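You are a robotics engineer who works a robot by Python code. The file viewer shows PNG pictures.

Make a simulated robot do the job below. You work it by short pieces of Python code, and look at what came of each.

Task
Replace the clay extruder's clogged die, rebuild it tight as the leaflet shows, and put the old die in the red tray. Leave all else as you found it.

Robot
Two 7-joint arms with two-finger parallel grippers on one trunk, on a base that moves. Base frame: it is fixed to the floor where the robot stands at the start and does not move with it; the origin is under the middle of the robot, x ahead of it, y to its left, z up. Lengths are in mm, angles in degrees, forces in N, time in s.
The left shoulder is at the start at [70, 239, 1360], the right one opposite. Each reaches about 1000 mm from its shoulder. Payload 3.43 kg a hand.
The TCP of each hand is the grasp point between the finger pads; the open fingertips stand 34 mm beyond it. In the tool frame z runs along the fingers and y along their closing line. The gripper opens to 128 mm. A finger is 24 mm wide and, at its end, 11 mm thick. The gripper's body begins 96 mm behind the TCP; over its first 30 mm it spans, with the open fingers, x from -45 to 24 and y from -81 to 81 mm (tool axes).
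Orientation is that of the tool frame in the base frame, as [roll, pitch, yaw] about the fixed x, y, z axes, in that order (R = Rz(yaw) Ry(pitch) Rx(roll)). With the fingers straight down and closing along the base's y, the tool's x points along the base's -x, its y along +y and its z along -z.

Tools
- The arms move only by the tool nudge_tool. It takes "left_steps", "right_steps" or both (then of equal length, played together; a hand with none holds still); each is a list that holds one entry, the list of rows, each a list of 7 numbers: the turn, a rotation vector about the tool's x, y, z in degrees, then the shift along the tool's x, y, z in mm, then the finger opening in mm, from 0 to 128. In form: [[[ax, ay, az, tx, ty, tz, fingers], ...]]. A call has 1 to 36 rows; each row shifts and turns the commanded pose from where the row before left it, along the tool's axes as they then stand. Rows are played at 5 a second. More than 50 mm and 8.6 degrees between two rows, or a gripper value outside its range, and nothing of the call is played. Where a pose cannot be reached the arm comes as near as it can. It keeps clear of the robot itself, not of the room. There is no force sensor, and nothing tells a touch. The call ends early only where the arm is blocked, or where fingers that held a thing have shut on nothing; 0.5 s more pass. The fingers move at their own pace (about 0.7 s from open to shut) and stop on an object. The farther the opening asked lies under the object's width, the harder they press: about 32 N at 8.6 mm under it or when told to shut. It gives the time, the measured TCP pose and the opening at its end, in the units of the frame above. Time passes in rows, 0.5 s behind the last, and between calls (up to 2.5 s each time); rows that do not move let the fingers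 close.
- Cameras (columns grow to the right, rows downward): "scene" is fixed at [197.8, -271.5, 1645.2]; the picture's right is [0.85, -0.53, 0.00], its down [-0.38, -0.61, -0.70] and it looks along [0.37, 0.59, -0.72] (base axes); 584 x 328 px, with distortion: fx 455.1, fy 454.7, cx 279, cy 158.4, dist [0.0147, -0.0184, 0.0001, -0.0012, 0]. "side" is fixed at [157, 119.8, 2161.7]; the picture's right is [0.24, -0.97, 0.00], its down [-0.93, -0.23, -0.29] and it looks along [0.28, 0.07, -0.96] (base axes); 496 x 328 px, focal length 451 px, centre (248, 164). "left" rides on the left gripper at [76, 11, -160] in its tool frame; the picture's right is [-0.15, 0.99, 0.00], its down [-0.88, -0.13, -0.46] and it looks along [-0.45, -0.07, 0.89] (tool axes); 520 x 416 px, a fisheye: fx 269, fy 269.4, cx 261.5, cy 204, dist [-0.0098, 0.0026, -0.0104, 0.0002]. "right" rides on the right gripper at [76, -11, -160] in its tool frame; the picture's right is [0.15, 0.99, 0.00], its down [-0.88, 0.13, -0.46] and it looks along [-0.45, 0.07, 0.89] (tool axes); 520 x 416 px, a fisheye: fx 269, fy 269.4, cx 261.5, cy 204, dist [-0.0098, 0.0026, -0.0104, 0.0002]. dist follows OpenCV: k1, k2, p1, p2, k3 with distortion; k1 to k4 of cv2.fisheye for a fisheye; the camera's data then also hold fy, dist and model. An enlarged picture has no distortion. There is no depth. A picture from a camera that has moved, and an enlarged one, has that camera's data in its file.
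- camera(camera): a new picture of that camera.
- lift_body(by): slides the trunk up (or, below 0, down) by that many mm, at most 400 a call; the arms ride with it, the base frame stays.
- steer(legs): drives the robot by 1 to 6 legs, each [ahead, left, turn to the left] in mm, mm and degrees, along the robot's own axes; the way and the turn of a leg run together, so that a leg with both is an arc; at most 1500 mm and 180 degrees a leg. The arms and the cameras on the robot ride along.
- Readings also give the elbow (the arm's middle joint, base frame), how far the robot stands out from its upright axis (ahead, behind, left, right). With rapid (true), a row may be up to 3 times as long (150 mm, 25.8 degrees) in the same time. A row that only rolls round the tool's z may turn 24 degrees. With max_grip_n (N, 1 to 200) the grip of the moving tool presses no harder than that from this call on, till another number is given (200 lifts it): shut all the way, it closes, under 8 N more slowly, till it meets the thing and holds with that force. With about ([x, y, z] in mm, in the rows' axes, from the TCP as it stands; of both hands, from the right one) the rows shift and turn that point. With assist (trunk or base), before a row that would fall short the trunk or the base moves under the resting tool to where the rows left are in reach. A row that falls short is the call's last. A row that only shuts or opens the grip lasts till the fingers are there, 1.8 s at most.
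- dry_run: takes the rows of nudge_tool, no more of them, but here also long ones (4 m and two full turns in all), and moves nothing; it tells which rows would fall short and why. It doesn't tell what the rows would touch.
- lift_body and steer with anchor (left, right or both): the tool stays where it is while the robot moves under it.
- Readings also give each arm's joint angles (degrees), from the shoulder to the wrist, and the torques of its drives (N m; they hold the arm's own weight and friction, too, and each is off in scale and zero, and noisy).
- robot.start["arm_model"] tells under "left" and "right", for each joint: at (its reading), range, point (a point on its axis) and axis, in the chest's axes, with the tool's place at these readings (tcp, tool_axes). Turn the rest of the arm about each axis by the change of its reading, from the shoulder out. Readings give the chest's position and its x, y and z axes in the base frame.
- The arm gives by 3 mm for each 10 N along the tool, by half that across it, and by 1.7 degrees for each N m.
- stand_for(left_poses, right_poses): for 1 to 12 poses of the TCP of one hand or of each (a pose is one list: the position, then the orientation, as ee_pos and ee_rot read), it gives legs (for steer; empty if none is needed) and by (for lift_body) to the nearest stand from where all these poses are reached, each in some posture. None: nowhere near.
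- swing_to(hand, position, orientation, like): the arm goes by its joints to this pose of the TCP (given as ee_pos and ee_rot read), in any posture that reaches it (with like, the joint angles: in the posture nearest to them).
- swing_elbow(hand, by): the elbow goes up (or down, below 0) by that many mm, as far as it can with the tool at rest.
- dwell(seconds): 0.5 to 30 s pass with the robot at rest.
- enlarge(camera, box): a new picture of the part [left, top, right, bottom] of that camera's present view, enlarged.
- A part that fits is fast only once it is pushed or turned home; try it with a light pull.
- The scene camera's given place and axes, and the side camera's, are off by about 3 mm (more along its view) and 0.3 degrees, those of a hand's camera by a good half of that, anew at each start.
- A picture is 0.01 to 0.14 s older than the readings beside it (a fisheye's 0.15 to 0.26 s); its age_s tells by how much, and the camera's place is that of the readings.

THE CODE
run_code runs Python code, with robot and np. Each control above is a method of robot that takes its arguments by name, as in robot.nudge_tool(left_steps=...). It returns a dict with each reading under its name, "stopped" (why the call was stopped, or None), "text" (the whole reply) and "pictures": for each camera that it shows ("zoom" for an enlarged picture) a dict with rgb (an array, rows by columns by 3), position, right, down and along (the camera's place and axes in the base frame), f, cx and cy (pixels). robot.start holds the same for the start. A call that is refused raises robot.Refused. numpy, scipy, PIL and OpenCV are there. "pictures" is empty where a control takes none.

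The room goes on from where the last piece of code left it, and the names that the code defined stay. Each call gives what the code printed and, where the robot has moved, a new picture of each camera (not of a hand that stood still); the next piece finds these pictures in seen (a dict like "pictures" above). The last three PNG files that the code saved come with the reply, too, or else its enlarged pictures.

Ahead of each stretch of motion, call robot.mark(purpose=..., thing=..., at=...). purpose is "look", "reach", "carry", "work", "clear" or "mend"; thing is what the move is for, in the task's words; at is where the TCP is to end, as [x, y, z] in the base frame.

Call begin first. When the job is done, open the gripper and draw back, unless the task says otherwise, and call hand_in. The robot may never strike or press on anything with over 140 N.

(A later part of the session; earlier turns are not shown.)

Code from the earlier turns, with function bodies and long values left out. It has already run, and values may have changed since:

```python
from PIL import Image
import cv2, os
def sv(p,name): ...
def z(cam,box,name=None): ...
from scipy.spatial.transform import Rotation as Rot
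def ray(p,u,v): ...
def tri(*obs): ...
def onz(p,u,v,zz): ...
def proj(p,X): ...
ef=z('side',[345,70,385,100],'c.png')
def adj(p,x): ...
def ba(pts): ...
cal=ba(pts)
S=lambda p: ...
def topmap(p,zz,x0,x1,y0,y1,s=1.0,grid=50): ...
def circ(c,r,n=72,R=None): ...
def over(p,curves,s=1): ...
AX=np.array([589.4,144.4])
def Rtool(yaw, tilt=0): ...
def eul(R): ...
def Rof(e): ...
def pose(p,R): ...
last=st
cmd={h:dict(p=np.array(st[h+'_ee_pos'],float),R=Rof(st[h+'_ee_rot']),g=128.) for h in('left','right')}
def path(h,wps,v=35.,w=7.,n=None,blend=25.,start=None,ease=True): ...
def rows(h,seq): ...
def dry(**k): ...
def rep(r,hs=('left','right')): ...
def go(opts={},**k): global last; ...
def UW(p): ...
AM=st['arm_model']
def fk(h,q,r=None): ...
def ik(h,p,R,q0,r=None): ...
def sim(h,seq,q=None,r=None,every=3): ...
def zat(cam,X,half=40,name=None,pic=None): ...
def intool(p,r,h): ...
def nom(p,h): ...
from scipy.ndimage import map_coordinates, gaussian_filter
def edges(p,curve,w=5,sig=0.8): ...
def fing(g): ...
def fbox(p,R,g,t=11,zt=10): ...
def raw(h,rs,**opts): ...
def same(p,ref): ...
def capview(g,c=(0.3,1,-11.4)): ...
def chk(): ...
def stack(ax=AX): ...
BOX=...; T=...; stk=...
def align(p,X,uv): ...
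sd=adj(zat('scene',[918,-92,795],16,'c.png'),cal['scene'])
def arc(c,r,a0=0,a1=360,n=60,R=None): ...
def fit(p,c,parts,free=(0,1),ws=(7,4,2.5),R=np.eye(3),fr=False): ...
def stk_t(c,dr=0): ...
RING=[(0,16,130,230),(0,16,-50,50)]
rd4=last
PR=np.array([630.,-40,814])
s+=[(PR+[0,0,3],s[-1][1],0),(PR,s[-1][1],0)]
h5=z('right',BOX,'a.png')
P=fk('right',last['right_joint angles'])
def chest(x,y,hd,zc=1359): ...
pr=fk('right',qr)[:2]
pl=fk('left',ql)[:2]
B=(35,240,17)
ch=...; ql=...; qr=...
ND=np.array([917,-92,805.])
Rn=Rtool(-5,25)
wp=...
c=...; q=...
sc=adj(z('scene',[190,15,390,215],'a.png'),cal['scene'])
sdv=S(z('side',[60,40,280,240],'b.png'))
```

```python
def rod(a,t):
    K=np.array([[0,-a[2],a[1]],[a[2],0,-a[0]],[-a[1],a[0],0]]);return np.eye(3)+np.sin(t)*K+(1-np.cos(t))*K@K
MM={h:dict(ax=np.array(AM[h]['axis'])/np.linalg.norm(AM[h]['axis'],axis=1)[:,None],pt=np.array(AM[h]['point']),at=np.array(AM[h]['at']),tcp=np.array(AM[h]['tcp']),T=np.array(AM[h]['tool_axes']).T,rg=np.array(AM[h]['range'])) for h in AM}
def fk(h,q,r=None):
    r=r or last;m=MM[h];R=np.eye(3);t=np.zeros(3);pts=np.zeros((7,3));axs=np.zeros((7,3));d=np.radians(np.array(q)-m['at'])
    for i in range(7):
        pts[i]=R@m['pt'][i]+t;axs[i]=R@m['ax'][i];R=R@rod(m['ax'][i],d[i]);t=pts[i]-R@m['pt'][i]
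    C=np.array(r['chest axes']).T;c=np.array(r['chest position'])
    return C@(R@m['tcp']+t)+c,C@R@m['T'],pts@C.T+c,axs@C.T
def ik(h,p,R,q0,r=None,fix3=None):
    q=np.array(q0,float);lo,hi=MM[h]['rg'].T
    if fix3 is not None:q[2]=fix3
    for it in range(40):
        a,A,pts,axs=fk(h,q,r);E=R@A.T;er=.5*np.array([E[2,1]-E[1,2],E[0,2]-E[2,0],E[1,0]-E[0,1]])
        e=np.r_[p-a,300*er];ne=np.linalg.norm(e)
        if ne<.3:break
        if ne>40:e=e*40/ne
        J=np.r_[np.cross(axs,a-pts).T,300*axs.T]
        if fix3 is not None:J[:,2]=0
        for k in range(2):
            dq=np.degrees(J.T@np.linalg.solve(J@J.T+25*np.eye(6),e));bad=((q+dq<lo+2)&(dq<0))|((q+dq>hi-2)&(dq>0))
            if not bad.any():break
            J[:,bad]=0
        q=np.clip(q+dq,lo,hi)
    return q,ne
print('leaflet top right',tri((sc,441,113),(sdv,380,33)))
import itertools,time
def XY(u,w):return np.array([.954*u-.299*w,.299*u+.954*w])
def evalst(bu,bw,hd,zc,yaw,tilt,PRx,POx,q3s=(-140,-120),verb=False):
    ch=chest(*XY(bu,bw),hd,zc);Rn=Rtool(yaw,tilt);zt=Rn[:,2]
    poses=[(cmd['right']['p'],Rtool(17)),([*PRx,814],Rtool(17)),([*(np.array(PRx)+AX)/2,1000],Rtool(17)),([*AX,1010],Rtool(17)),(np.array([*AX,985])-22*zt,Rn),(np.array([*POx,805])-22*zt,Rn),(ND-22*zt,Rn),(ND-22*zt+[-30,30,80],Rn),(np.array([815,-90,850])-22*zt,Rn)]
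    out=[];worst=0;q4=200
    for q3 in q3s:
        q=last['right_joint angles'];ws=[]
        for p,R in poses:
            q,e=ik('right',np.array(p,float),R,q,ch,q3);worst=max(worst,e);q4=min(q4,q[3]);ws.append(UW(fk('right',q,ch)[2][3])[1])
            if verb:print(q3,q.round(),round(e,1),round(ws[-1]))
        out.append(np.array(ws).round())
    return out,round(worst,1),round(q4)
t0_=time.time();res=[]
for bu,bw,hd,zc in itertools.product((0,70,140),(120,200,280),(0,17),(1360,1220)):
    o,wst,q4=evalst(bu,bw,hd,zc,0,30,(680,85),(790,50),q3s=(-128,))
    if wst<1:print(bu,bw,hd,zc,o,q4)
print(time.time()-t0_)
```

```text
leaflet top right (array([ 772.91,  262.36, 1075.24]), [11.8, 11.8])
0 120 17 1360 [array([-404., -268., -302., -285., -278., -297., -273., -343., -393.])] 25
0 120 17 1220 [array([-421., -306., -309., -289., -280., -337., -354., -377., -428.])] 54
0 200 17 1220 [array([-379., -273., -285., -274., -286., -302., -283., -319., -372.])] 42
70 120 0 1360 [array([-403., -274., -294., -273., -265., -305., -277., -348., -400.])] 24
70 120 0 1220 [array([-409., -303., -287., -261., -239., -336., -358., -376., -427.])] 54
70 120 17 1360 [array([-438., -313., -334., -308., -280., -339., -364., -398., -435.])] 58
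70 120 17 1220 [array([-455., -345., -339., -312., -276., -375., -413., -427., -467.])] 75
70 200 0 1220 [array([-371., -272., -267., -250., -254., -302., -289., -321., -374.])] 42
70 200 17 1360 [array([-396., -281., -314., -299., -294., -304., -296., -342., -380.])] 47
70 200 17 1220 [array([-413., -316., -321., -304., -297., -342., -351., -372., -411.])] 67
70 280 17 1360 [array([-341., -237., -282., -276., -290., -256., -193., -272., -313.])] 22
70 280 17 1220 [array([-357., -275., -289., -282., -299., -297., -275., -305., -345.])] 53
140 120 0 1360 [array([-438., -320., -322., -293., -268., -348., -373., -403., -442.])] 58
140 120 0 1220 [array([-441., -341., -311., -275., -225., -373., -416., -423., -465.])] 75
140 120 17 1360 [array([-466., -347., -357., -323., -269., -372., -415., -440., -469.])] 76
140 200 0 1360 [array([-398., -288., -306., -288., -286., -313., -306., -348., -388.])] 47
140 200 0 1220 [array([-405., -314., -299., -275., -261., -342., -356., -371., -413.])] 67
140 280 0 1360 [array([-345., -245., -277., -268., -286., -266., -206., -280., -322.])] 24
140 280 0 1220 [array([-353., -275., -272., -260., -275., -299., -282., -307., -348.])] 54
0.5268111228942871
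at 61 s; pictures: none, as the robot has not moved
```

```python
print('left leg foot',onz(sdv,192,300,0),UW(onz(sdv,192,300,0)))
qr=last['right_joint angles'];ql=last['left_joint angles']
B=(55,315,0)
for f in np.linspace(0,1,9):
    ch=chest(*(np.array(B)*f));qr,e=ik('right',*pr,qr,ch);ql,e2=ik('left',*pl,ql,ch)
    a=fk('right',qr,ch)[2][3];b=fk('left',ql,ch)[2][3];print(round(f,2),qr.round(),UW(a).round(),a[2].round(),'|',ql.round(),UW(b).round(),b[2].round())
ch=chest(*B,1260)
Rn=Rtool(0,25);zt=Rn[:,2];PO=np.array([810,45,805.])
wp=[(PR,Rtool(17),0),([615,20,1000],Rtool(10,15),0),(np.array([*AX,985])-22*zt,Rn,0),(PO-22*zt,Rn,0),(PO-22*zt+[0,0,50],Rn,0),(ND-zt*70,Rn,0),(ND-zt*22,Rn,0),(np.array([815,-90,840])-22*zt,Rn,0)]
c=cmd['right'];q=qr
for w in wp:
    sg=path('right',[w],start=c);print('->',np.round(w[0]));q=sim('right',sg,q,ch,every=4);c=dict(p=sg[-1][0],R=sg[-1][1],g=0)
print('left');_=sim('left',path('left',[([*AX,1020],Rtool(250),0),([*AX,955],Rtool(250),0)]),ql,ch,every=4)
```

```text
left leg foot [372.4  739.22   0.  ] [576.29 593.87]
0.0 [  94.    6. -130.   82.  102.  -51.   53.] [ 398. -401.] 1372.0 | [  63.   56.  -72.  114. -106.   91.   72.] [468. 457.] 1249.0
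0.12 [  96.   11. -132.   87.  100.  -50.   54.] [ 403. -397.] 1381.0 | [  63.   52.  -72.  116. -107.   93.   77.] [500. 469.] 1239.0
0.25 [  97.   15. -134.   91.   98.  -48.   53.] [ 406. -391.] 1389.0 | [  63.   48.  -73.  118. -108.   95.   83.] [532. 477.] 1230.0
0.38 [  98.   19. -136.   94.   96.  -47.   52.] [ 406. -383.] 1395.0 | [  63.   43.  -74.  119. -108.   97.   88.] [563. 481.] 1220.0
0.5 [  99.   24. -137.   97.   95.  -46.   51.] [ 404. -375.] 1400.0 | [  64.   38.  -75.  119. -109.   98.   93.] [592. 482.] 1211.0
0.62 [ 100.   28. -139.   99.   93.  -45.   49.] [ 400. -365.] 1404.0 | [  64.   33.  -76.  119. -110.  100.   98.] [618. 481.] 1203.0
0.75 [ 101.   33. -141.  101.   92.  -45.   46.] [ 394. -353.] 1406.0 | [  64.   28.  -76.  118. -110.  101.  102.] [641. 478.] 1196.0
0.88 [ 102.   37. -142.  101.   92.  -44.   42.] [ 387. -339.] 1408.0 | [  64.   23.  -77.  116. -111.  102.  105.] [661. 474.] 1190.0
1.0 [ 103.   41. -144.  101.   92.  -44.   38.] [ 378. -323.] 1409.0 | [  64.   17.  -78.  114. -111.  103.  108.] [677. 469.] 1186.0
-> [630. -40. 814.]
0 [ 113.   44. -143.  106.   98.  -52.   34.] 0.1 [ 431. -211. 1361.] [ 348. -331.]
4 [ 102.   42. -144.   98.   94.  -44.   34.] 0.0 [ 456. -199. 1301.] [ 375. -326.]
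5 [ 100.   42. -144.   98.   93.  -43.   33.] 0.1 [ 458. -197. 1295.] [ 378. -325.]
-> [ 615   20 1000]
0 [ 102.   42. -144.   99.   92.  -43.   35.] 0.2 [ 455. -200. 1303.] [ 374. -327.]
4 [ 116.   46. -144.  115.   83.  -46.   54.] 0.0 [ 417. -221. 1376.] [ 332. -335.]
7 [ 124.   47. -142.  122.   81.  -49.   62.] 0.1 [ 394. -227. 1409.] [ 308. -335.]
-> [ 580.  144. 1005.]
0 [ 123.   46. -142.  124.   79.  -49.   66.] 0.0 [ 399. -222. 1410.] [ 315. -331.]
4 [ 117.   34. -133.  134.   61.  -59.  107.] 0.0 [ 464. -145. 1412.] [ 399. -277.]
5 [ 117.   32. -132.  135.   60.  -61.  110.] 0.0 [ 471. -134. 1411.] [ 409. -269.]
-> [801.  45. 825.]
0 [ 116.   32. -133.  133.   59.  -60.  109.] 0.0 [ 472. -136. 1405.] [ 409. -271.]
4 [ 108.   34. -137.  116.   56.  -49.   97.] 0.0 [ 484. -145. 1352.] [ 419. -283.]
8 [  99.   30. -140.   92.   63.  -35.   83.] 0.0 [ 508. -121. 1295.] [ 448. -267.]
10 [  96.   28. -141.   84.   68.  -31.   76.] 0.0 [ 515. -108. 1276.] [ 459. -257.]
-> [801.  45. 875.]
0 [  97.   28. -141.   84.   69.  -32.   76.] 0.1 [ 514. -110. 1282.] [ 457. -259.]
3 [ 101.   29. -141.   88.   73.  -34.   73.] 0.1 [ 507. -118. 1313.] [ 448. -264.]
-> [887. -92. 868.]
0 [ 101.   30. -141.   86.   74.  -33.   71.] 0.2 [ 506. -120. 1312.] [ 447. -266.]
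4 [  95.   33. -136.   65.   98.  -32.   35.] 0.0 [ 498. -141. 1270.] [ 433. -284.]
6 [  91.   33. -131.   57.  104.  -34.   24.] 0.0 [ 497. -142. 1249.] [ 432. -284.]
-> [908. -92. 825.]
0 [  90.   33. -131.   55.  105.  -34.   22.] 0.2 [ 499. -138. 1241.] [ 435. -281.]
3 [  83.   29. -126.   43.  110.  -35.   14.] 0.0 [ 509. -110. 1196.] [ 453. -257.]
-> [806. -90. 860.]
0 [  85.   30. -128.   48.  108.  -34.   17.] 0.0 [ 506. -120. 1207.] [ 446. -266.]
4 [ 100.   38. -144.   78.   88.  -26.   47.] 0.0 [ 475. -175. 1294.] [ 400. -309.]
5 [ 100.   39. -144.   80.   85.  -26.   50.] 0.0 [ 470. -182. 1298.] [ 394. -314.]
left
0 [  72.   15.  -71.  114. -101.  110.  114.] 0.0 [ 530.  634. 1141.] [696. 446.]
4 [  73.    4.  -71.  101. -104.  110.  135.] 0.0 [ 540.  553. 1145.] [680. 366.]
8 [  73.   -7.  -71.   85. -109.  109.  155.] 0.0 [ 533.  469. 1152.] [649. 288.]
11 [  69.   -7.  -74.   82. -113.  104.  154.] 0.1 [ 523.  469. 1121.] [639. 291.]
at 61 s; pictures: none, as the robot has not moved
```

```python
robot.mark(purpose='mend',thing='stand clear of the right wall, ring and cap kept in place',at=[float(v) for v in cmd['right']['p']])
r=robot.steer(legs=[[80,300,0]],anchor='both');last=r;print(r['text']);rep(r)
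```

```text
t: 67.6
left_ee_pos: [532.6, 317.6, 1011.4]
left_ee_rot: [-179.7, -0.2, 16.8]
left_opening: 42.4
left_joint angles: [63.5, 19.2, -77.7, 119.4, -111.1, 104.6, 111.7]
left_joint torques: [22.77, -0.92, 8.41, 2.94, 0.03, -0.02, 0.06]
left_elbow: [523.4, 649.0, 1178.3]
right_ee_pos: [623.0, -26.0, 929.4]
right_ee_rot: [-180.0, 0.0, -163.0]
right_opening: 30.9
right_joint angles: [104.9, 41.1, -146.0, 107.2, 87.6, -42.8, 44.5]
right_joint torques: [20.85, -1.29, 7.71, -2.69, 0.08, 0.13, 0.05]
right_elbow: [479.2, -209.6, 1415.5]
trunk travel left (down, up): [-837.0, 103.0]
robot x, y, heading: [77.7, 297.3, -0.1]
stands out: [601.0, 299.0, 417.0, 597.0]
chest position: [84.5, 296.9, 1355.8]
chest axes: [[1.0, -0.0001, -0.0041], [0.0001, 1.0, 0.0013], [0.0041, -0.0013, 1.0]]
left t 67.6 pos [532.6, 317.6, 1011.4] rot [-179.7, -0.2, 16.8] err [-2.4 -3.4 -0.6] [ 0.35 -0.1  -0.2 ] open 42.4 
   q [63.5, 19.2, -77.7, 119.4, -111.1, 104.6, 111.7] tau [22.77, -0.92, 8.41, 2.94, 0.03, -0.02, 0.06] elbow [523.4, 649.0, 1178.3] uw [693.37 462.65]
right t 67.6 pos [623.0, -26.0, 929.4] rot [-180.0, 0.0, -163.0] err [-2.  -2.6 -0.3] [-0. -0. -0.] open 30.9 
   q [104.9, 41.1, -146.0, 107.2, 87.6, -42.8, 44.5] tau [20.85, -1.29, 7.71, -2.69, 0.08, 0.13, 0.05] elbow [479.2, -209.6, 1415.5] uw [ 394.49 -343.24]
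at 68 s; pictures: scene, side
```

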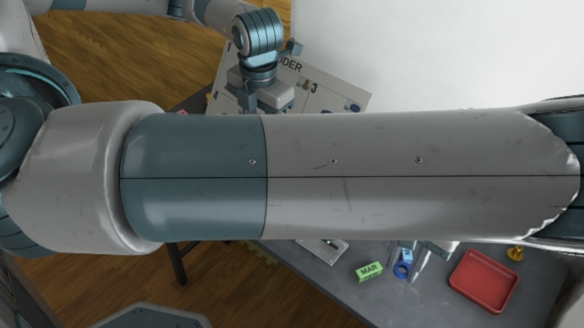

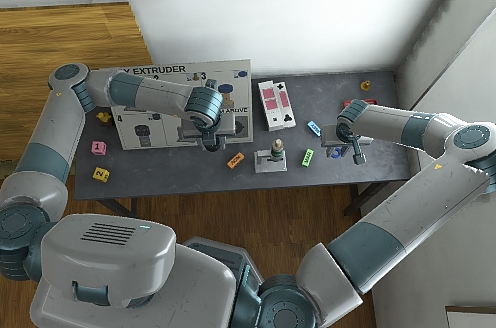

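```python
h6=z('right',BOX);l6=zat('left',[*AX,955],35)
Image.fromarray(np.hstack([h5['rgb'],h6['rgb'],over(l6,stk[1:3]+[circ([*AX,970.4],7)])])).save('a.png')
hw1=z('right',[130,60,390,260]);cw1=dict(cmd['right'])
robot.mark(purpose='carry',thing='blue spacer ring (set on the table)',at=[628,-32,815])
PR=np.array([630.,-30,814.5])
s=path('right',[(PR+[0,0,8],None,0)],v=28)
s+=[(PR+[0,0,3],s[-1][1],0),(PR,s[-1][1],0)]
d=dry(right=s)
if 'every row' in d['text']:
    r=go(right=s)
    h7=z('right',BOX,'b.png');print(fit(nom(h7,'right'),[0.1,0.3,26.3],RING,ws=(4,3,2),fr=True))
    zat('scene',PR-[0,0,30],18,'c.png')
```

```text
every row is in reach
right t 69.4 pos [629.6, -31.4, 816.8] rot [-180.0, 0.0, -163.0] err [-0.4 -1.4  2.3] [-0. -0. -0.] open 30.9 
   q [78.6, 45.5, -123.0, 94.9, 75.2, -50.3, 40.2] tau [18.76, 4.31, 7.73, -0.51, 0.22, 0.29, 0.11] elbow [461.0, -226.6, 1277.0] uw [ 372.04 -354.02]
(array([ 0.19,  0.21, 26.3 ]), 0.007, -0.03)
at 69 s; pictures: scene, right, side, a.png, b.png, c.png
```

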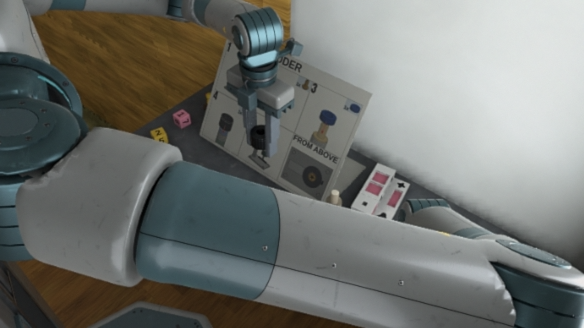

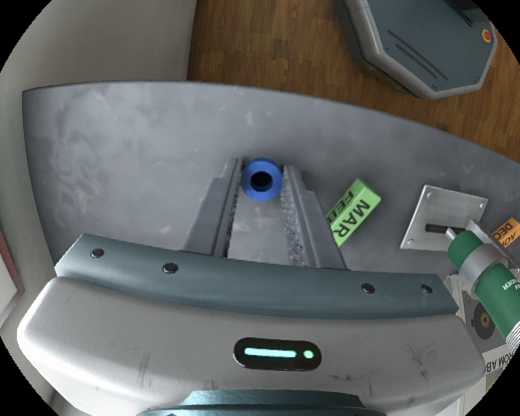

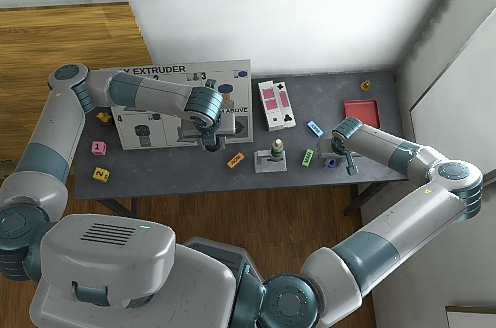

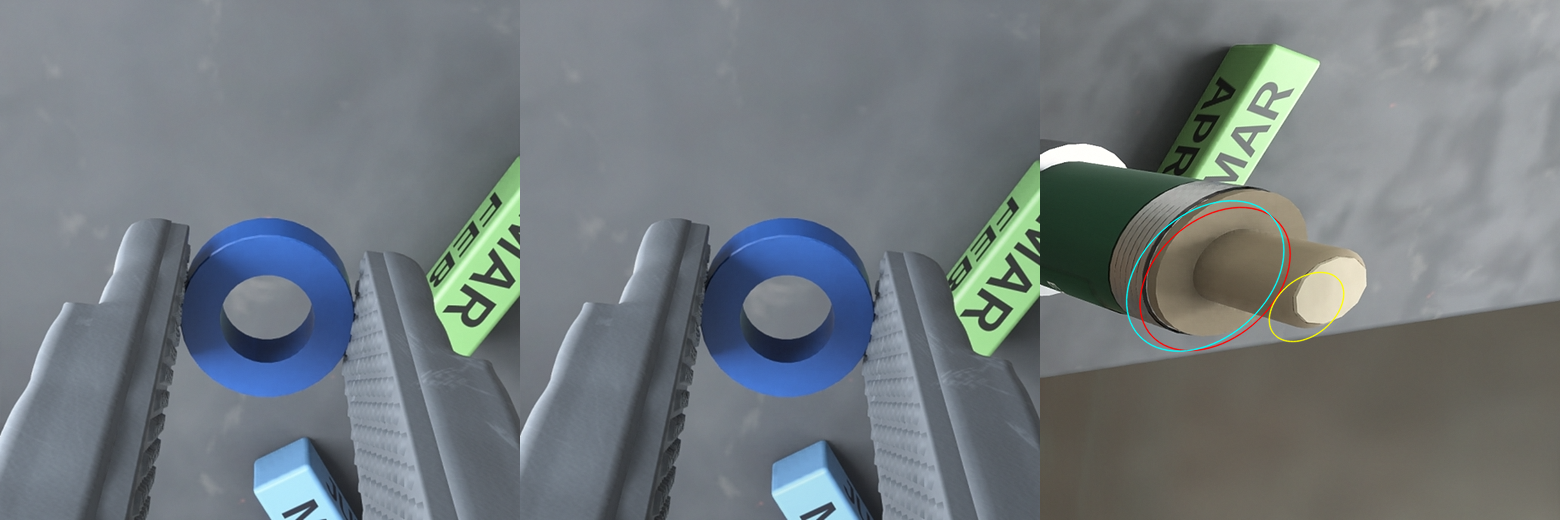

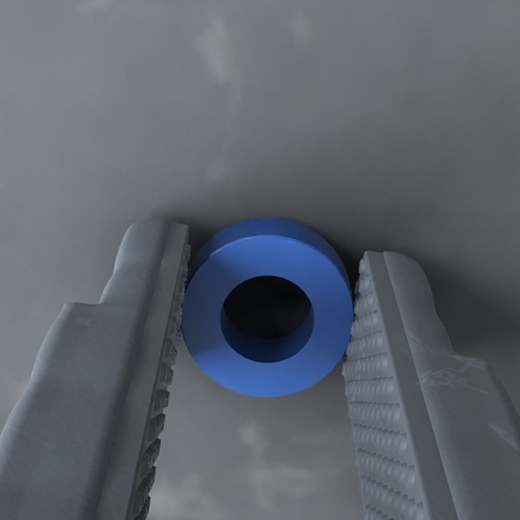

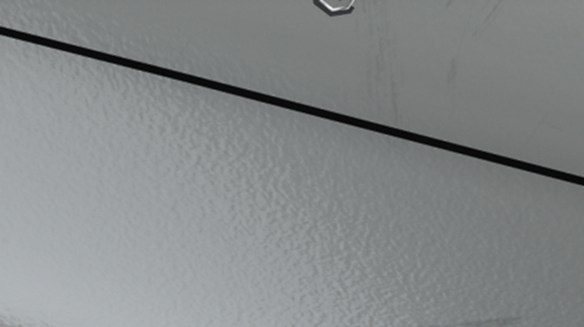

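```python
def inbase(p,h,c):
    n=nom(p,h);q=dict(n);q['position']=c['p']+c['R']@n['position']
    for k in('right','down','along'):q[k]=c['R']@n[k]
    return q
hw2=z('right',[100,50,420,270]);A=inbase(hw1,'right',cw1);Bp=inbase(hw2,'right',cmd['right'])
def rect(p,zz,us,ws):
    U,W=np.meshgrid(us,ws);X=np.stack([*XY(U.ravel(),W.ravel()),np.full(U.size,zz)],-1)
    uv=proj(p,X).reshape(*U.shape,2).astype(np.float32);g=cv2.remap(p['rgb'].astype(np.float32).mean(2),uv[...,0],uv[...,1],cv2.INTER_LINEAR)
    return gaussian_filter(g,1)-gaussian_filter(g,8)
us=np.arange(528,575,.5);ws=np.arange(-320,-150,.5)
for zz in range(772,790,2):
    a=rect(A,zz,us,ws);b=rect(Bp,zz,us,ws);m=cv2.matchTemplate(a,b[10:-10,10:-10],cv2.TM_CCOEFF_NORMED);print(zz,round(float(m.max()),3),(np.array(np.unravel_index(m.argmax(),m.shape))-10)/2)
def worst(seq,q=None):
    q=last['right_joint angles'] if q is None else q;o=[]
    for q3 in(-140,-125,-110,-95):
        qq=np.array(q,float);ws=[]
        for p,R,g in seq:
            qq,e=ik('right',p,R,qq,None,q3);ws.append(UW(fk('right',qq)[2][3])[1])
        o.append(int(min(ws)))
    return o
Rn=Rtool(0,28);zt=Rn[:,2];PO=np.array([800,40,805.])
wp=[(PR+[0,0,40],Rtool(17),0),([610,10,980],Rtool(10,12),0),(np.array([*AX,1000])-22*zt,Rn,0),(PO-22*zt,Rn,0),(ND-zt*70,Rn,0),(ND-zt*22,Rn,0),(np.array([815,-90,840])-22*zt,Rn,0)]
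c=cmd['right']
for w in wp:
    sg=path('right',[w],start=c);print('->',np.round(w[0]),worst(sg));c=dict(p=sg[-1][0],R=sg[-1][1],g=0)
```

```text
772 0.906 [-0.5  0. ]
774 0.901 [-0.5  0. ]
776 0.89 [-0.5  0. ]
778 0.874 [-0.5  0. ]
780 0.853 [-0.5  0.5]
782 0.833 [-0.5  0.5]
784 0.806 [-0.5  0.5]
786 0.772 [-0.5  0.5]
788 0.735 [-0.5  0.5]
-> [630. -30. 854.] [-342, -360, -367, -367]
-> [610  10 980] [-364, -384, -391, -392]
-> [ 579.  144. 1019.] [-361, -381, -389, -390]
-> [790.  40. 824.] [-291, -323, -338, -339]
-> [884. -92. 867.] [-292, -309, -318, -319]
-> [907. -92. 824.] [-287, -302, -309, -310]
-> [805. -90. 859.] [-334, -350, -357, -356]
at 69 s; pictures: 194_zoom.png
```

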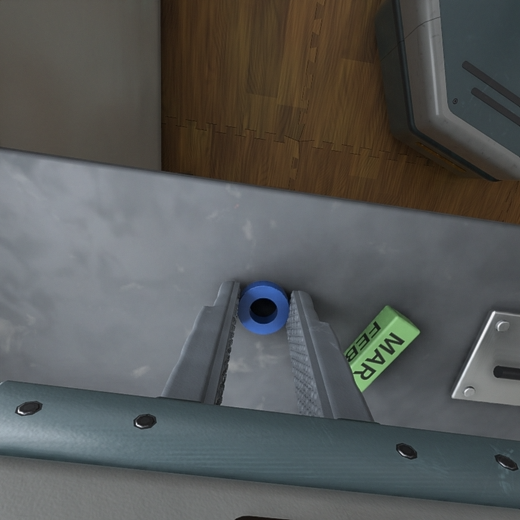

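```python
for zz in range(760,780,2):
    a=rect(A,zz,us,ws);b=rect(Bp,zz,us,ws);m=cv2.matchTemplate(a,b[10:-10,10:-10],cv2.TM_CCOEFF_NORMED)
    us2=np.arange(540,640,.5);ws2=np.arange(-335,-275,.5)
    a=rect(A,zz,us2,ws2);b=rect(Bp,zz,us2,ws2);m2=cv2.matchTemplate(a,b[10:-10,10:-10],cv2.TM_CCOEFF_NORMED)
    print(zz,round(float(m.max()),3),(np.array(np.unravel_index(m.argmax(),m.shape))-10)/2,round(float(m2.max()),3),(np.array(np.unravel_index(m2.argmax(),m2.shape))-10)/2)
zat('side',PR-[0,0,30],20,'a.png');zat('left',PR-[0,0,30],22,'b.png')
h8=z('right',[380,160,520,300],'c.png')
```

```text
760 0.878 [-0.5 -0.5] 0.932 [ 0.5 -1.5]
762 0.888 [-0.5 -0.5] 0.941 [ 0.5 -1. ]
764 0.897 [-0.5 -0.5] 0.944 [ 0. -1.]
766 0.904 [-0.5 -0.5] 0.948 [ 0.  -0.5]
768 0.906 [-0.5 -0.5] 0.95 [ 0.  -0.5]
770 0.905 [-0.5  0. ] 0.951 [-0.5 -0.5]
772 0.906 [-0.5  0. ] 0.954 [-0.5  0. ]
774 0.901 [-0.5  0. ] 0.953 [-1.  0.]
776 0.89 [-0.5  0. ] 0.951 [-1.   0.5]
778 0.874 [-0.5  0. ] 0.95 [-1.5  0.5]
at 69 s; pictures: a.png, b.png, c.png
```

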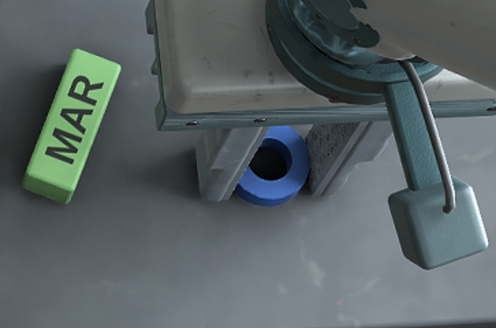

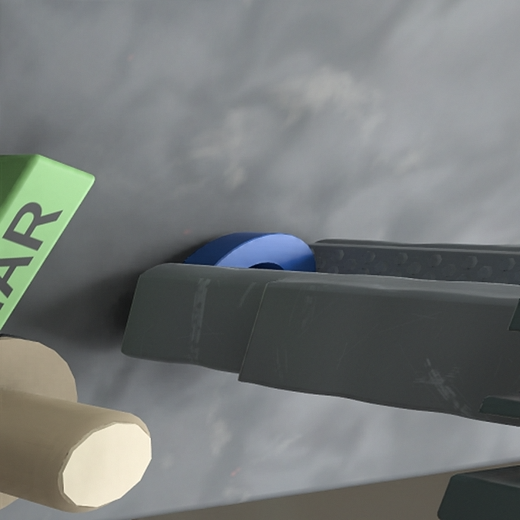

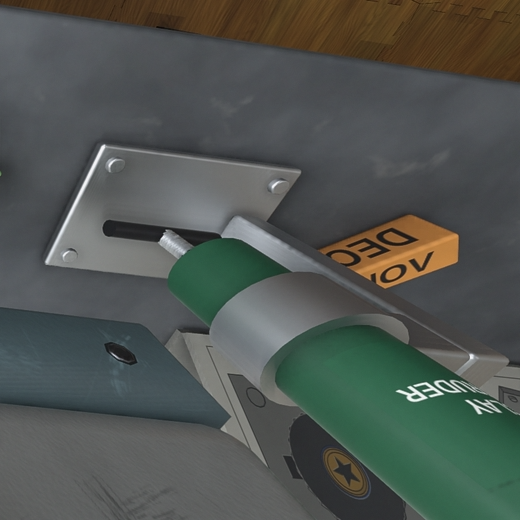

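```python
cR=dict(cmd['right'])
TILT=30
Rn=Rtool(0,TILT);zt=Rn[:,2]
GD=np.array([*AX,962.2])
s=path('right',[(PR+[4,2,45],Rtool(17),44),([672,50,990],Rtool(10,4),40),([612,125,1030],Rtool(3,20),38),(GD-24*zt+[0,0,32],Rn,38)],blend=35)
print(len(s),worst(s));dry(right=s)
lp=z('left',[215,15,345,85],'a.png')
print(np.array([onz(sd,u,v,818.4)[:2]-onz(sd,319.5,74,818.4)[:2] for u,v in[(311,54),(342,69),(340,92),(310,91),(292,67)]]))
an=[np.degrees(np.arctan2(*(onz(sd,u,v,818.4)[:2]-onz(sd,319,74.5,818.4)[:2])[::-1]))%72 for u,v in[(311,54),(342,69),(340,92),(310,91),(292,67)]];print(an)
```

```text
13 [-338, -358, -366, -366]
every row is in reach
[[ 2.65  4.12]
 [ 5.   -1.72]
 [-0.12 -5.11]
 [-5.17 -1.62]
 [-3.39  4.18]]
[np.float64(55.55718589704697), np.float64(53.88102111705841), np.float64(54.85394456249992), np.float64(53.77604629415529), np.float64(55.334323128986185)]
at 69 s; pictures: scene, side, a.png
```

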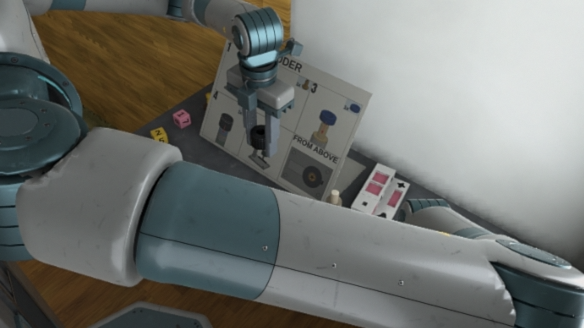

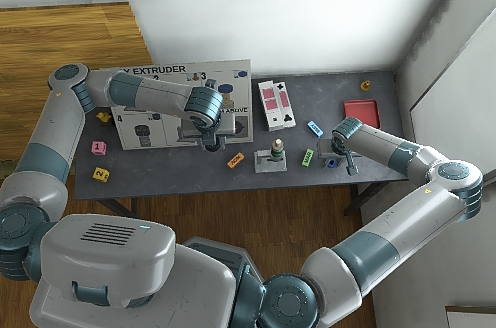

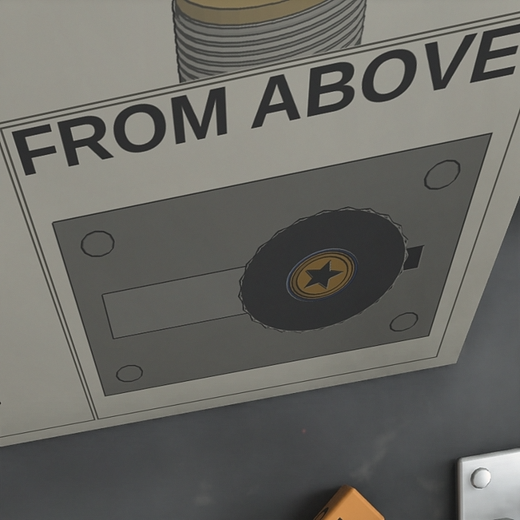

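```python
Rb=Rtool(17,TILT);zb=Rb[:,2]
c_open=dict(cmd['right']);c_open['g']=44
s=path('right',[(PR+[3,1,45],Rtool(17),44),([672,50,990],Rtool(15,4),40),([612,125,1028],Rtool(15,19),38),(GD-24*zb+[0,0,32],Rb,38)],blend=35,start=c_open)
wv=worst(s);print(len(s),wv);d=dry(right=s)
if min(wv)>-378 and 'every row' in d['text']:
    robot.mark(purpose='clear',thing='blue spacer ring',at=[630,-30,816])
    r=raw('right',[[0,0,0,0,0,-1.5,44]]);cR=dict(cmd['right'])
    h9=z('right',BOX);print(fit(nom(h9,'right'),[0.1,0.3,26.3],RING,ws=(7,4,2),fr=True))
    robot.mark(purpose='reach',thing='old clogged die',at=[float(v) for v in GD-24*zb])
    r=go(right=s)
    h10=z('right',BOX);n=nom(h10,'right')
    die=[circ([*AX,944.2],16),circ([*AX,941],17),circ([*AX,928],17),circ([*AX,970.4],6.7)]
    Image.fromarray(over(n,[T(c) for c in die]+fing(38),2)).save('a.png');sv(h9,'b.png')
    zat('left',[*AX,965],45,'c.png')
```

```text
13 [-339, -359, -367, -367]
every row is in reach
right t 70.7 pos [628.5, -30.3, 815.0] rot [-180.0, 0.0, -163.0] err [-1.5 -0.3 -1. ] [-0. -0. -0.] open 44.0 
   q [78.5, 45.4, -122.9, 95.0, 75.1, -50.4, 40.5] tau [21.53, 3.79, 9.55, -0.39, -0.01, -0.05, 0.03] elbow [458.9, -226.8, 1277.7] uw [ 369.98 -353.58]
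(array([ 0.29, -0.24, 26.3 ]), 0.043, -0.0)
right t 73.7 pos [576.9, 140.1, 1016.8] rot [179.8, 29.9, -163.2] err [-1.02 -0.79  1.82] [ 0.14  0.15 -0.1 ] open 38.1 
   q [87.7, 43.3, -116.0, 138.9, 36.0, -72.1, 91.9] tau [18.07, 0.98, 8.09, 0.62, -0.5, -0.04, 0.11] elbow [479.0, -214.0, 1328.7] uw [ 392.98 -347.38]
at 74 s; pictures: scene, right, side, a.png, b.png, c.png
```

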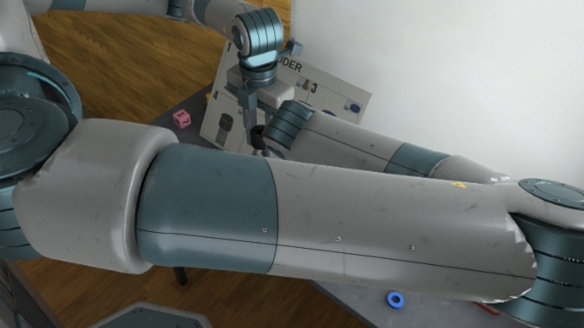

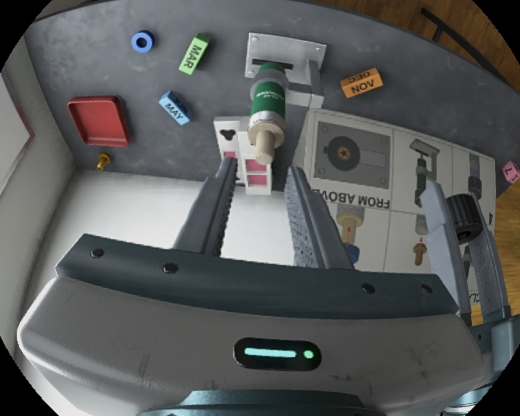

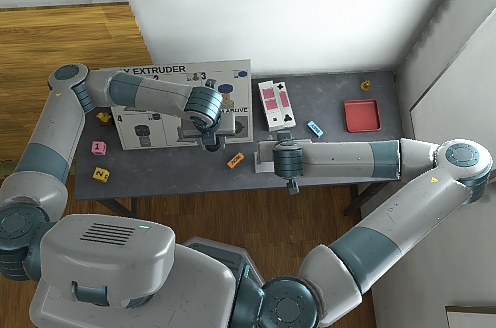

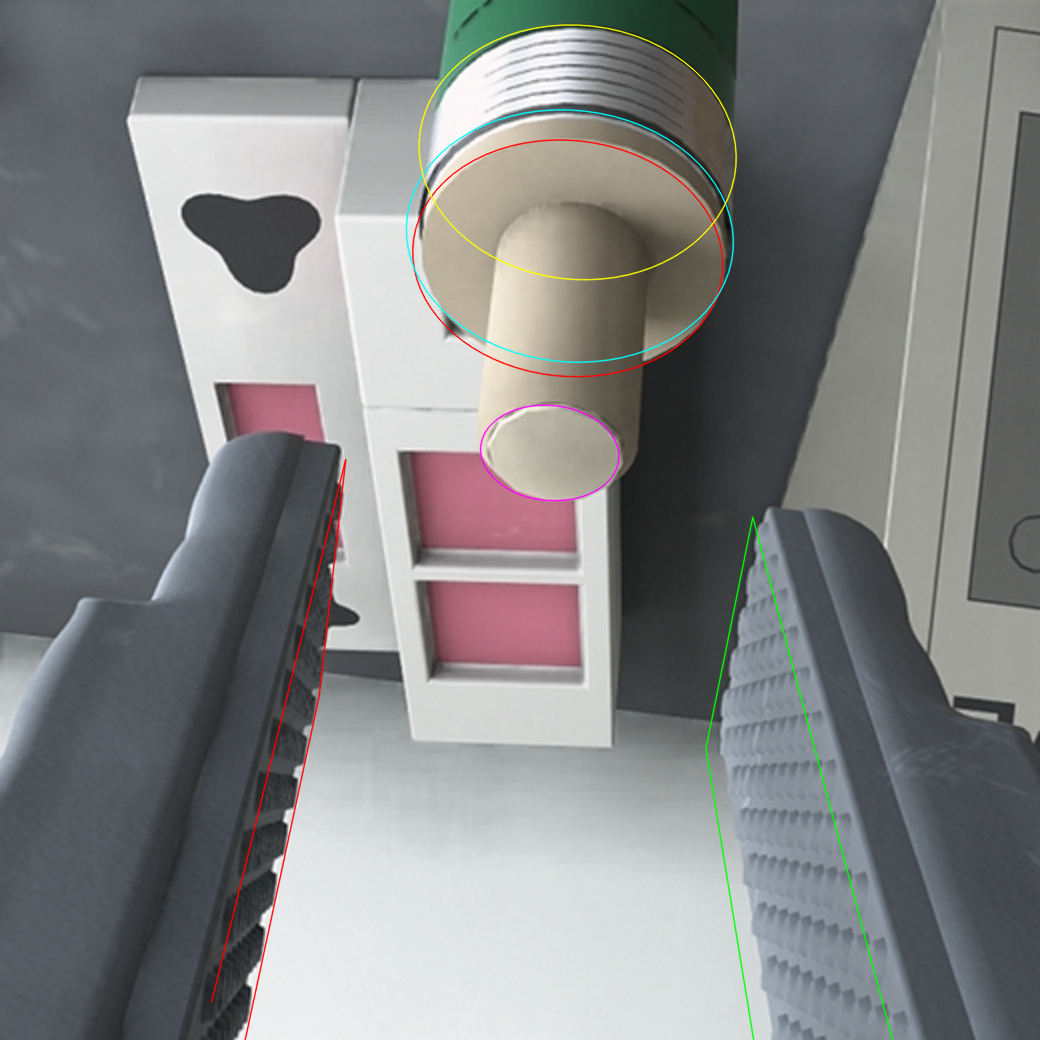

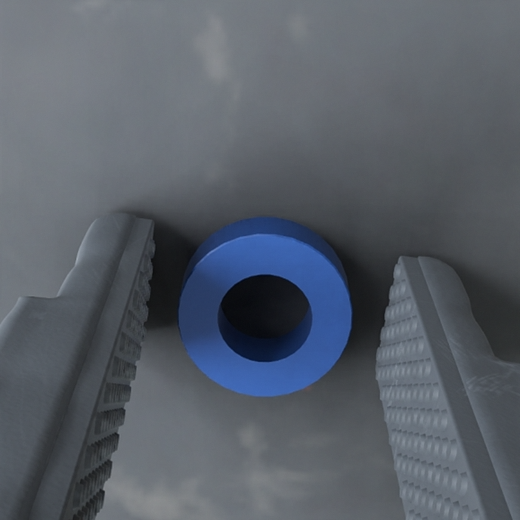

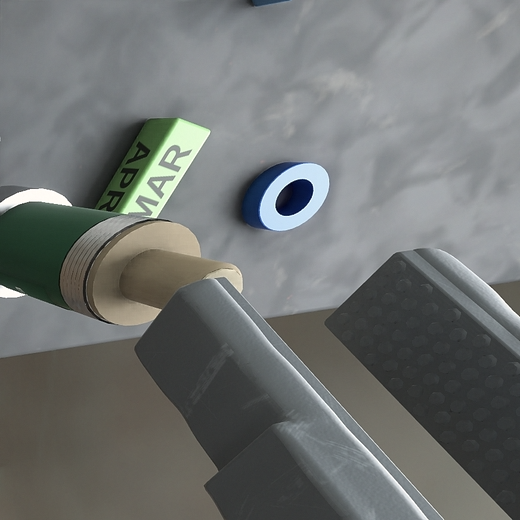

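```python
p=cmd['right']['p']+Rb@[0,0.3,0]+[0,0,-32.5]
r=go(right=path('right',[(p,None,27)],v=20))
B2=[210,105,315,210]
h11=z('right',B2);n=nom(h11,'right')
Image.fromarray(over(n,[T(c) for c in die]+fing(27),2)).save('a.png');zat('left',[*AX,955],35,'b.png')
```

```text
right t 75.3 pos [577.0, 140.9, 982.5] rot [179.8, 29.9, -163.1] err [-0.84 -0.28  0.02] [ 0.14  0.15 -0.  ] open 26.1 
   q [83.9, 42.4, -117.5, 136.4, 31.2, -71.0, 92.6] tau [19.08, 2.17, 8.27, 0.92, -0.31, 0.1, 0.11] elbow [482.4, -209.1, 1304.6] uw [ 397.69 -343.72]
at 75 s; pictures: scene, right, side, a.png, b.png
```

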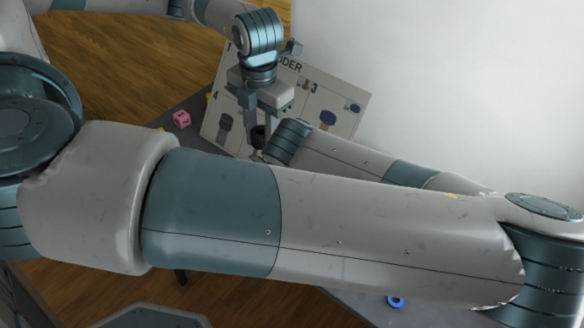

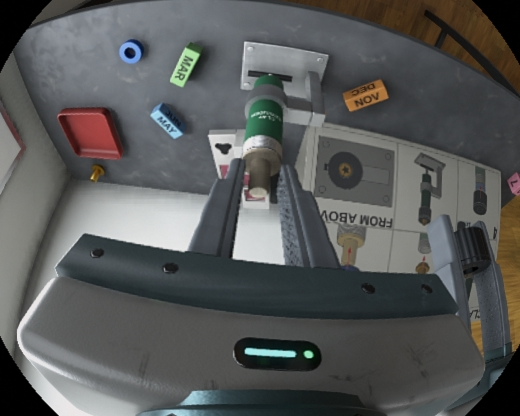

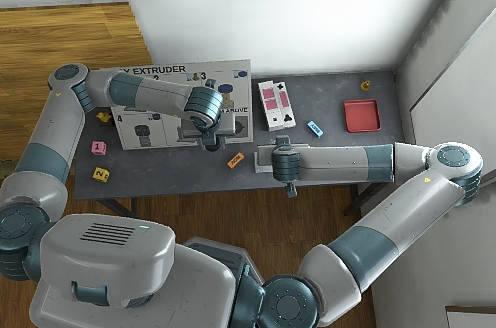

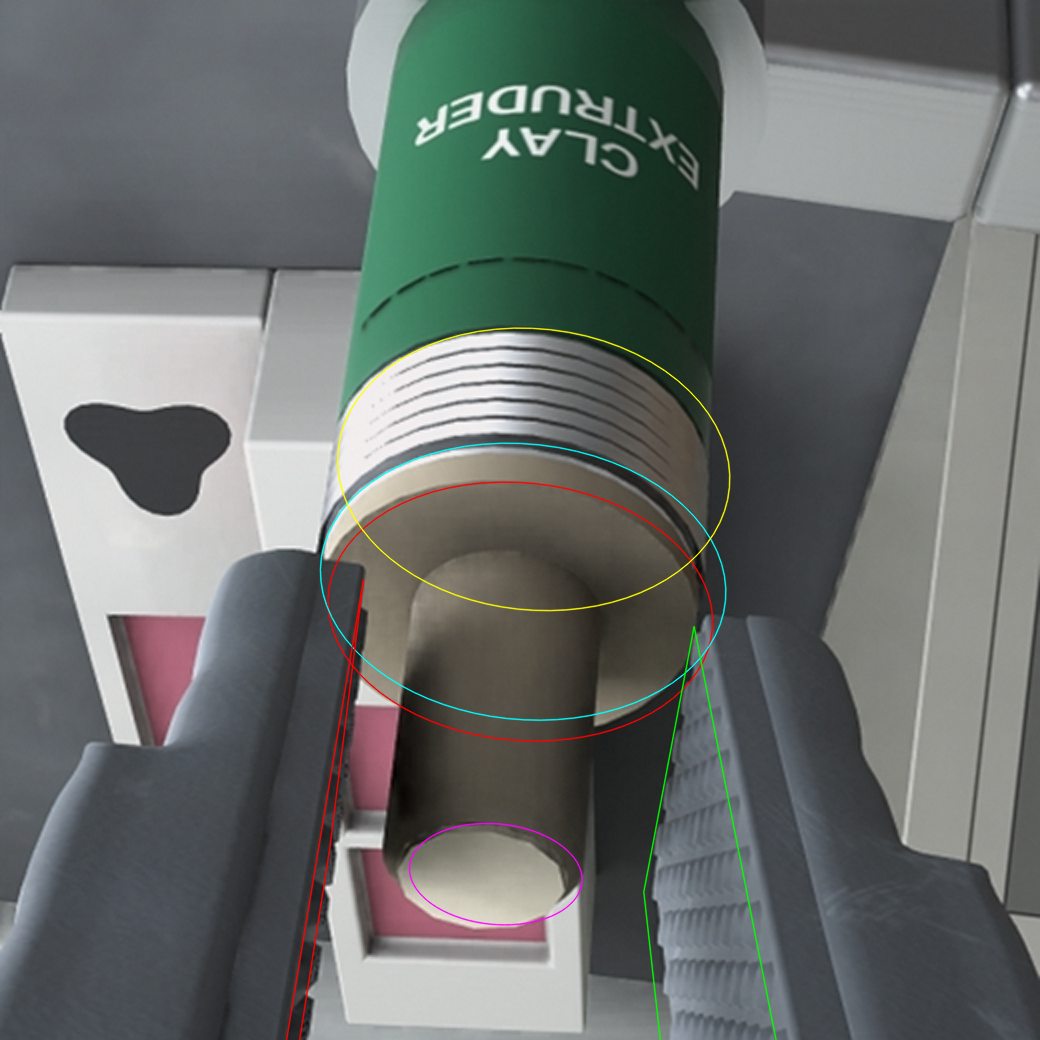

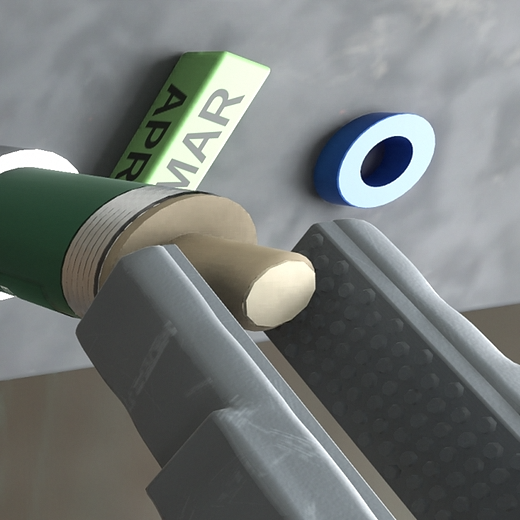

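```python
r=raw('right',[[0,0,0,0,-1.4,0,22],[0,0,0,0,0,0,0]],max_grip_n=30)
h12=z('right',B2);c12=dict(cmd['right']);l12=zat('left',[*AX,955],35)
robot.mark(purpose='carry',thing='old clogged die (out of the barrel)',at=[800,-90,832])
p=cmd['right']['p']
r=go(right=[(p+[0,0,dz],Rb,0) for dz in(3,8,13,16)])
h13=z('right',B2);c13=dict(cmd['right']);l13=zat('left',[*AX,955],35)
Image.fromarray(np.hstack([h12['rgb'],h13['rgb']])).save('a.png');Image.fromarray(np.hstack([l12['rgb'],l13['rgb']])).save('b.png')
ht=z('right',[40,90,150,200],'c.png')
```

```text
right t 75.9 pos [577.4, 140.8, 983.4] rot [179.8, 29.8, -163.1] err [-0.85  0.96  0.92] [ 0.11  0.24 -0.  ] open 14.4 
   q [84.0, 42.7, -117.6, 136.3, 31.4, -70.6, 92.4] tau [19.01, 2.52, 8.73, 0.66, -0.49, 0.05, 0.01] elbow [483.6, -212.1, 1307.0] uw [ 397.94 -346.94]
right t 77.2 pos [578.1, 140.3, 999.8] rot [179.8, 29.8, -163.1] err [-0.15  0.46  1.32] [ 0.11  0.24 -0.  ] open 14.4 
   q [85.6, 43.1, -116.6, 137.6, 33.6, -71.4, 91.9] tau [19.96, 2.62, 9.2, 1.51, -0.37, 0.12, 0.0] elbow [480.8, -210.1, 1318.6] uw [ 395.86 -344.19]
at 77 s; pictures: scene, right, side, a.png, b.png, c.png
```

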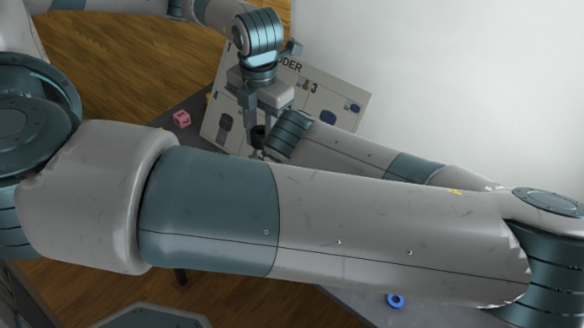

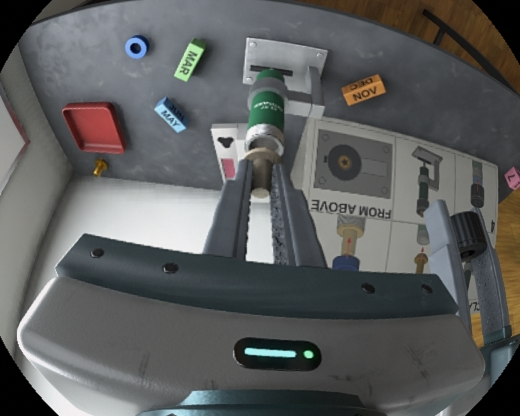

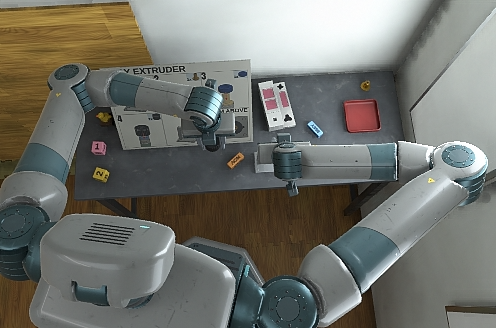

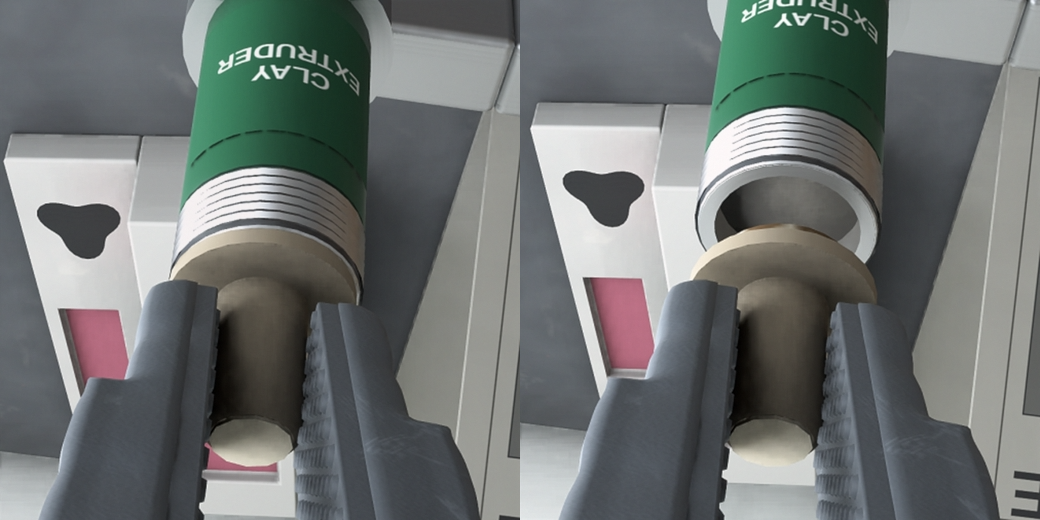

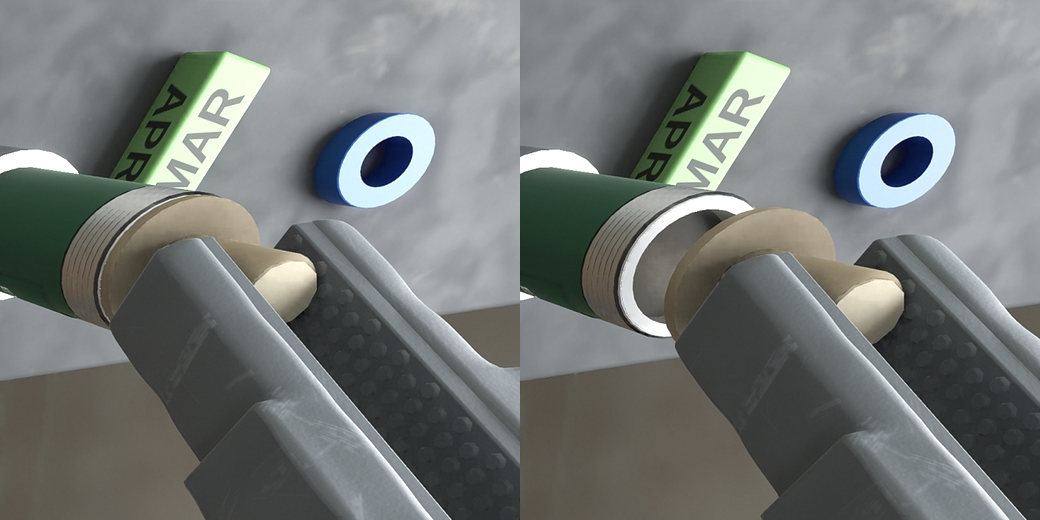

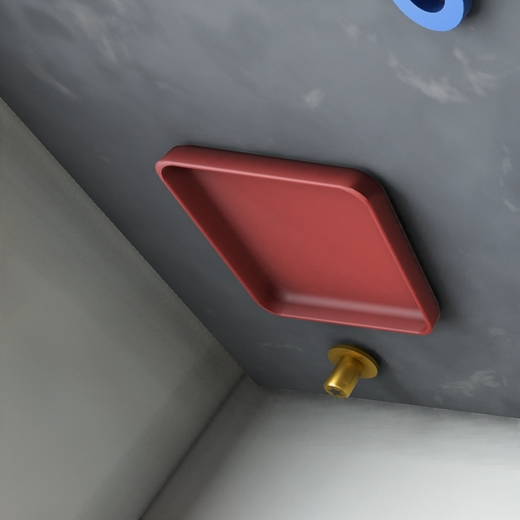

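```python
htb=inbase(ht,'right',cmd['right'])
print('new die top',tri((sd,319,74),(S(ef),275,137),(htb,338,389)),'flange',tri((sd,270.5,146),(S(ef),255,178),(htb,353,363)))
Ro=Rtool(-10,TILT);zo=Ro[:,2]
PO=np.array([830,22,805.5])-24*zo;print(PO)
s=path('right',[(cmd['right']['p']+[30,-8,10],Rtool(14,TILT),0),([790,45,920],Rtool(-8,TILT),0),(PO+[0,0,40],Ro,0),(PO+[0,0,7],Ro,0)],v=33,blend=40)
s+=[(PO+[0,0,2.5],Ro,0),(PO,Ro,0)]
wv=worst(s);print(len(s),wv);d=dry(right=s)
if min(wv)>-378 and 'every row' in d['text']:
    robot.mark(purpose='carry',thing='old clogged die (aside until the rebuild is done)',at=[float(v) for v in PO])
    r=go(right=s)
    h14=z('right',B2,'a.png');zat('side',[830,22,800],22,'b.png');zat('left',[830,22,800],25,'c.png')
```

```text
new die top (array([919.32, -91.32, 815.28]), [1.3, 1.5, 1.1]) flange (array([917.67, -91.56, 791.12]), [1.0, 1.4, 1.7])
[818.18  24.08 826.28]
15 [-303, -337, -352, -354]
every row is in reach
right t 80.7 pos [816.6, 26.1, 828.0] rot [180.0, 30.1, 170.1] err [-1.58  2.02  1.72] [-0.02 -0.1   0.1 ] open 14.4 
   q [73.0, 33.0, -114.5, 79.1, 42.0, -46.2, 87.2] tau [22.94, 3.17, 8.19, -1.09, -0.05, 0.13, -0.08] elbow [505.1, -148.8, 1237.3] uw [ 437.37 -292.98]
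at 81 s; pictures: scene, right, side, a.png, b.png, c.png
```

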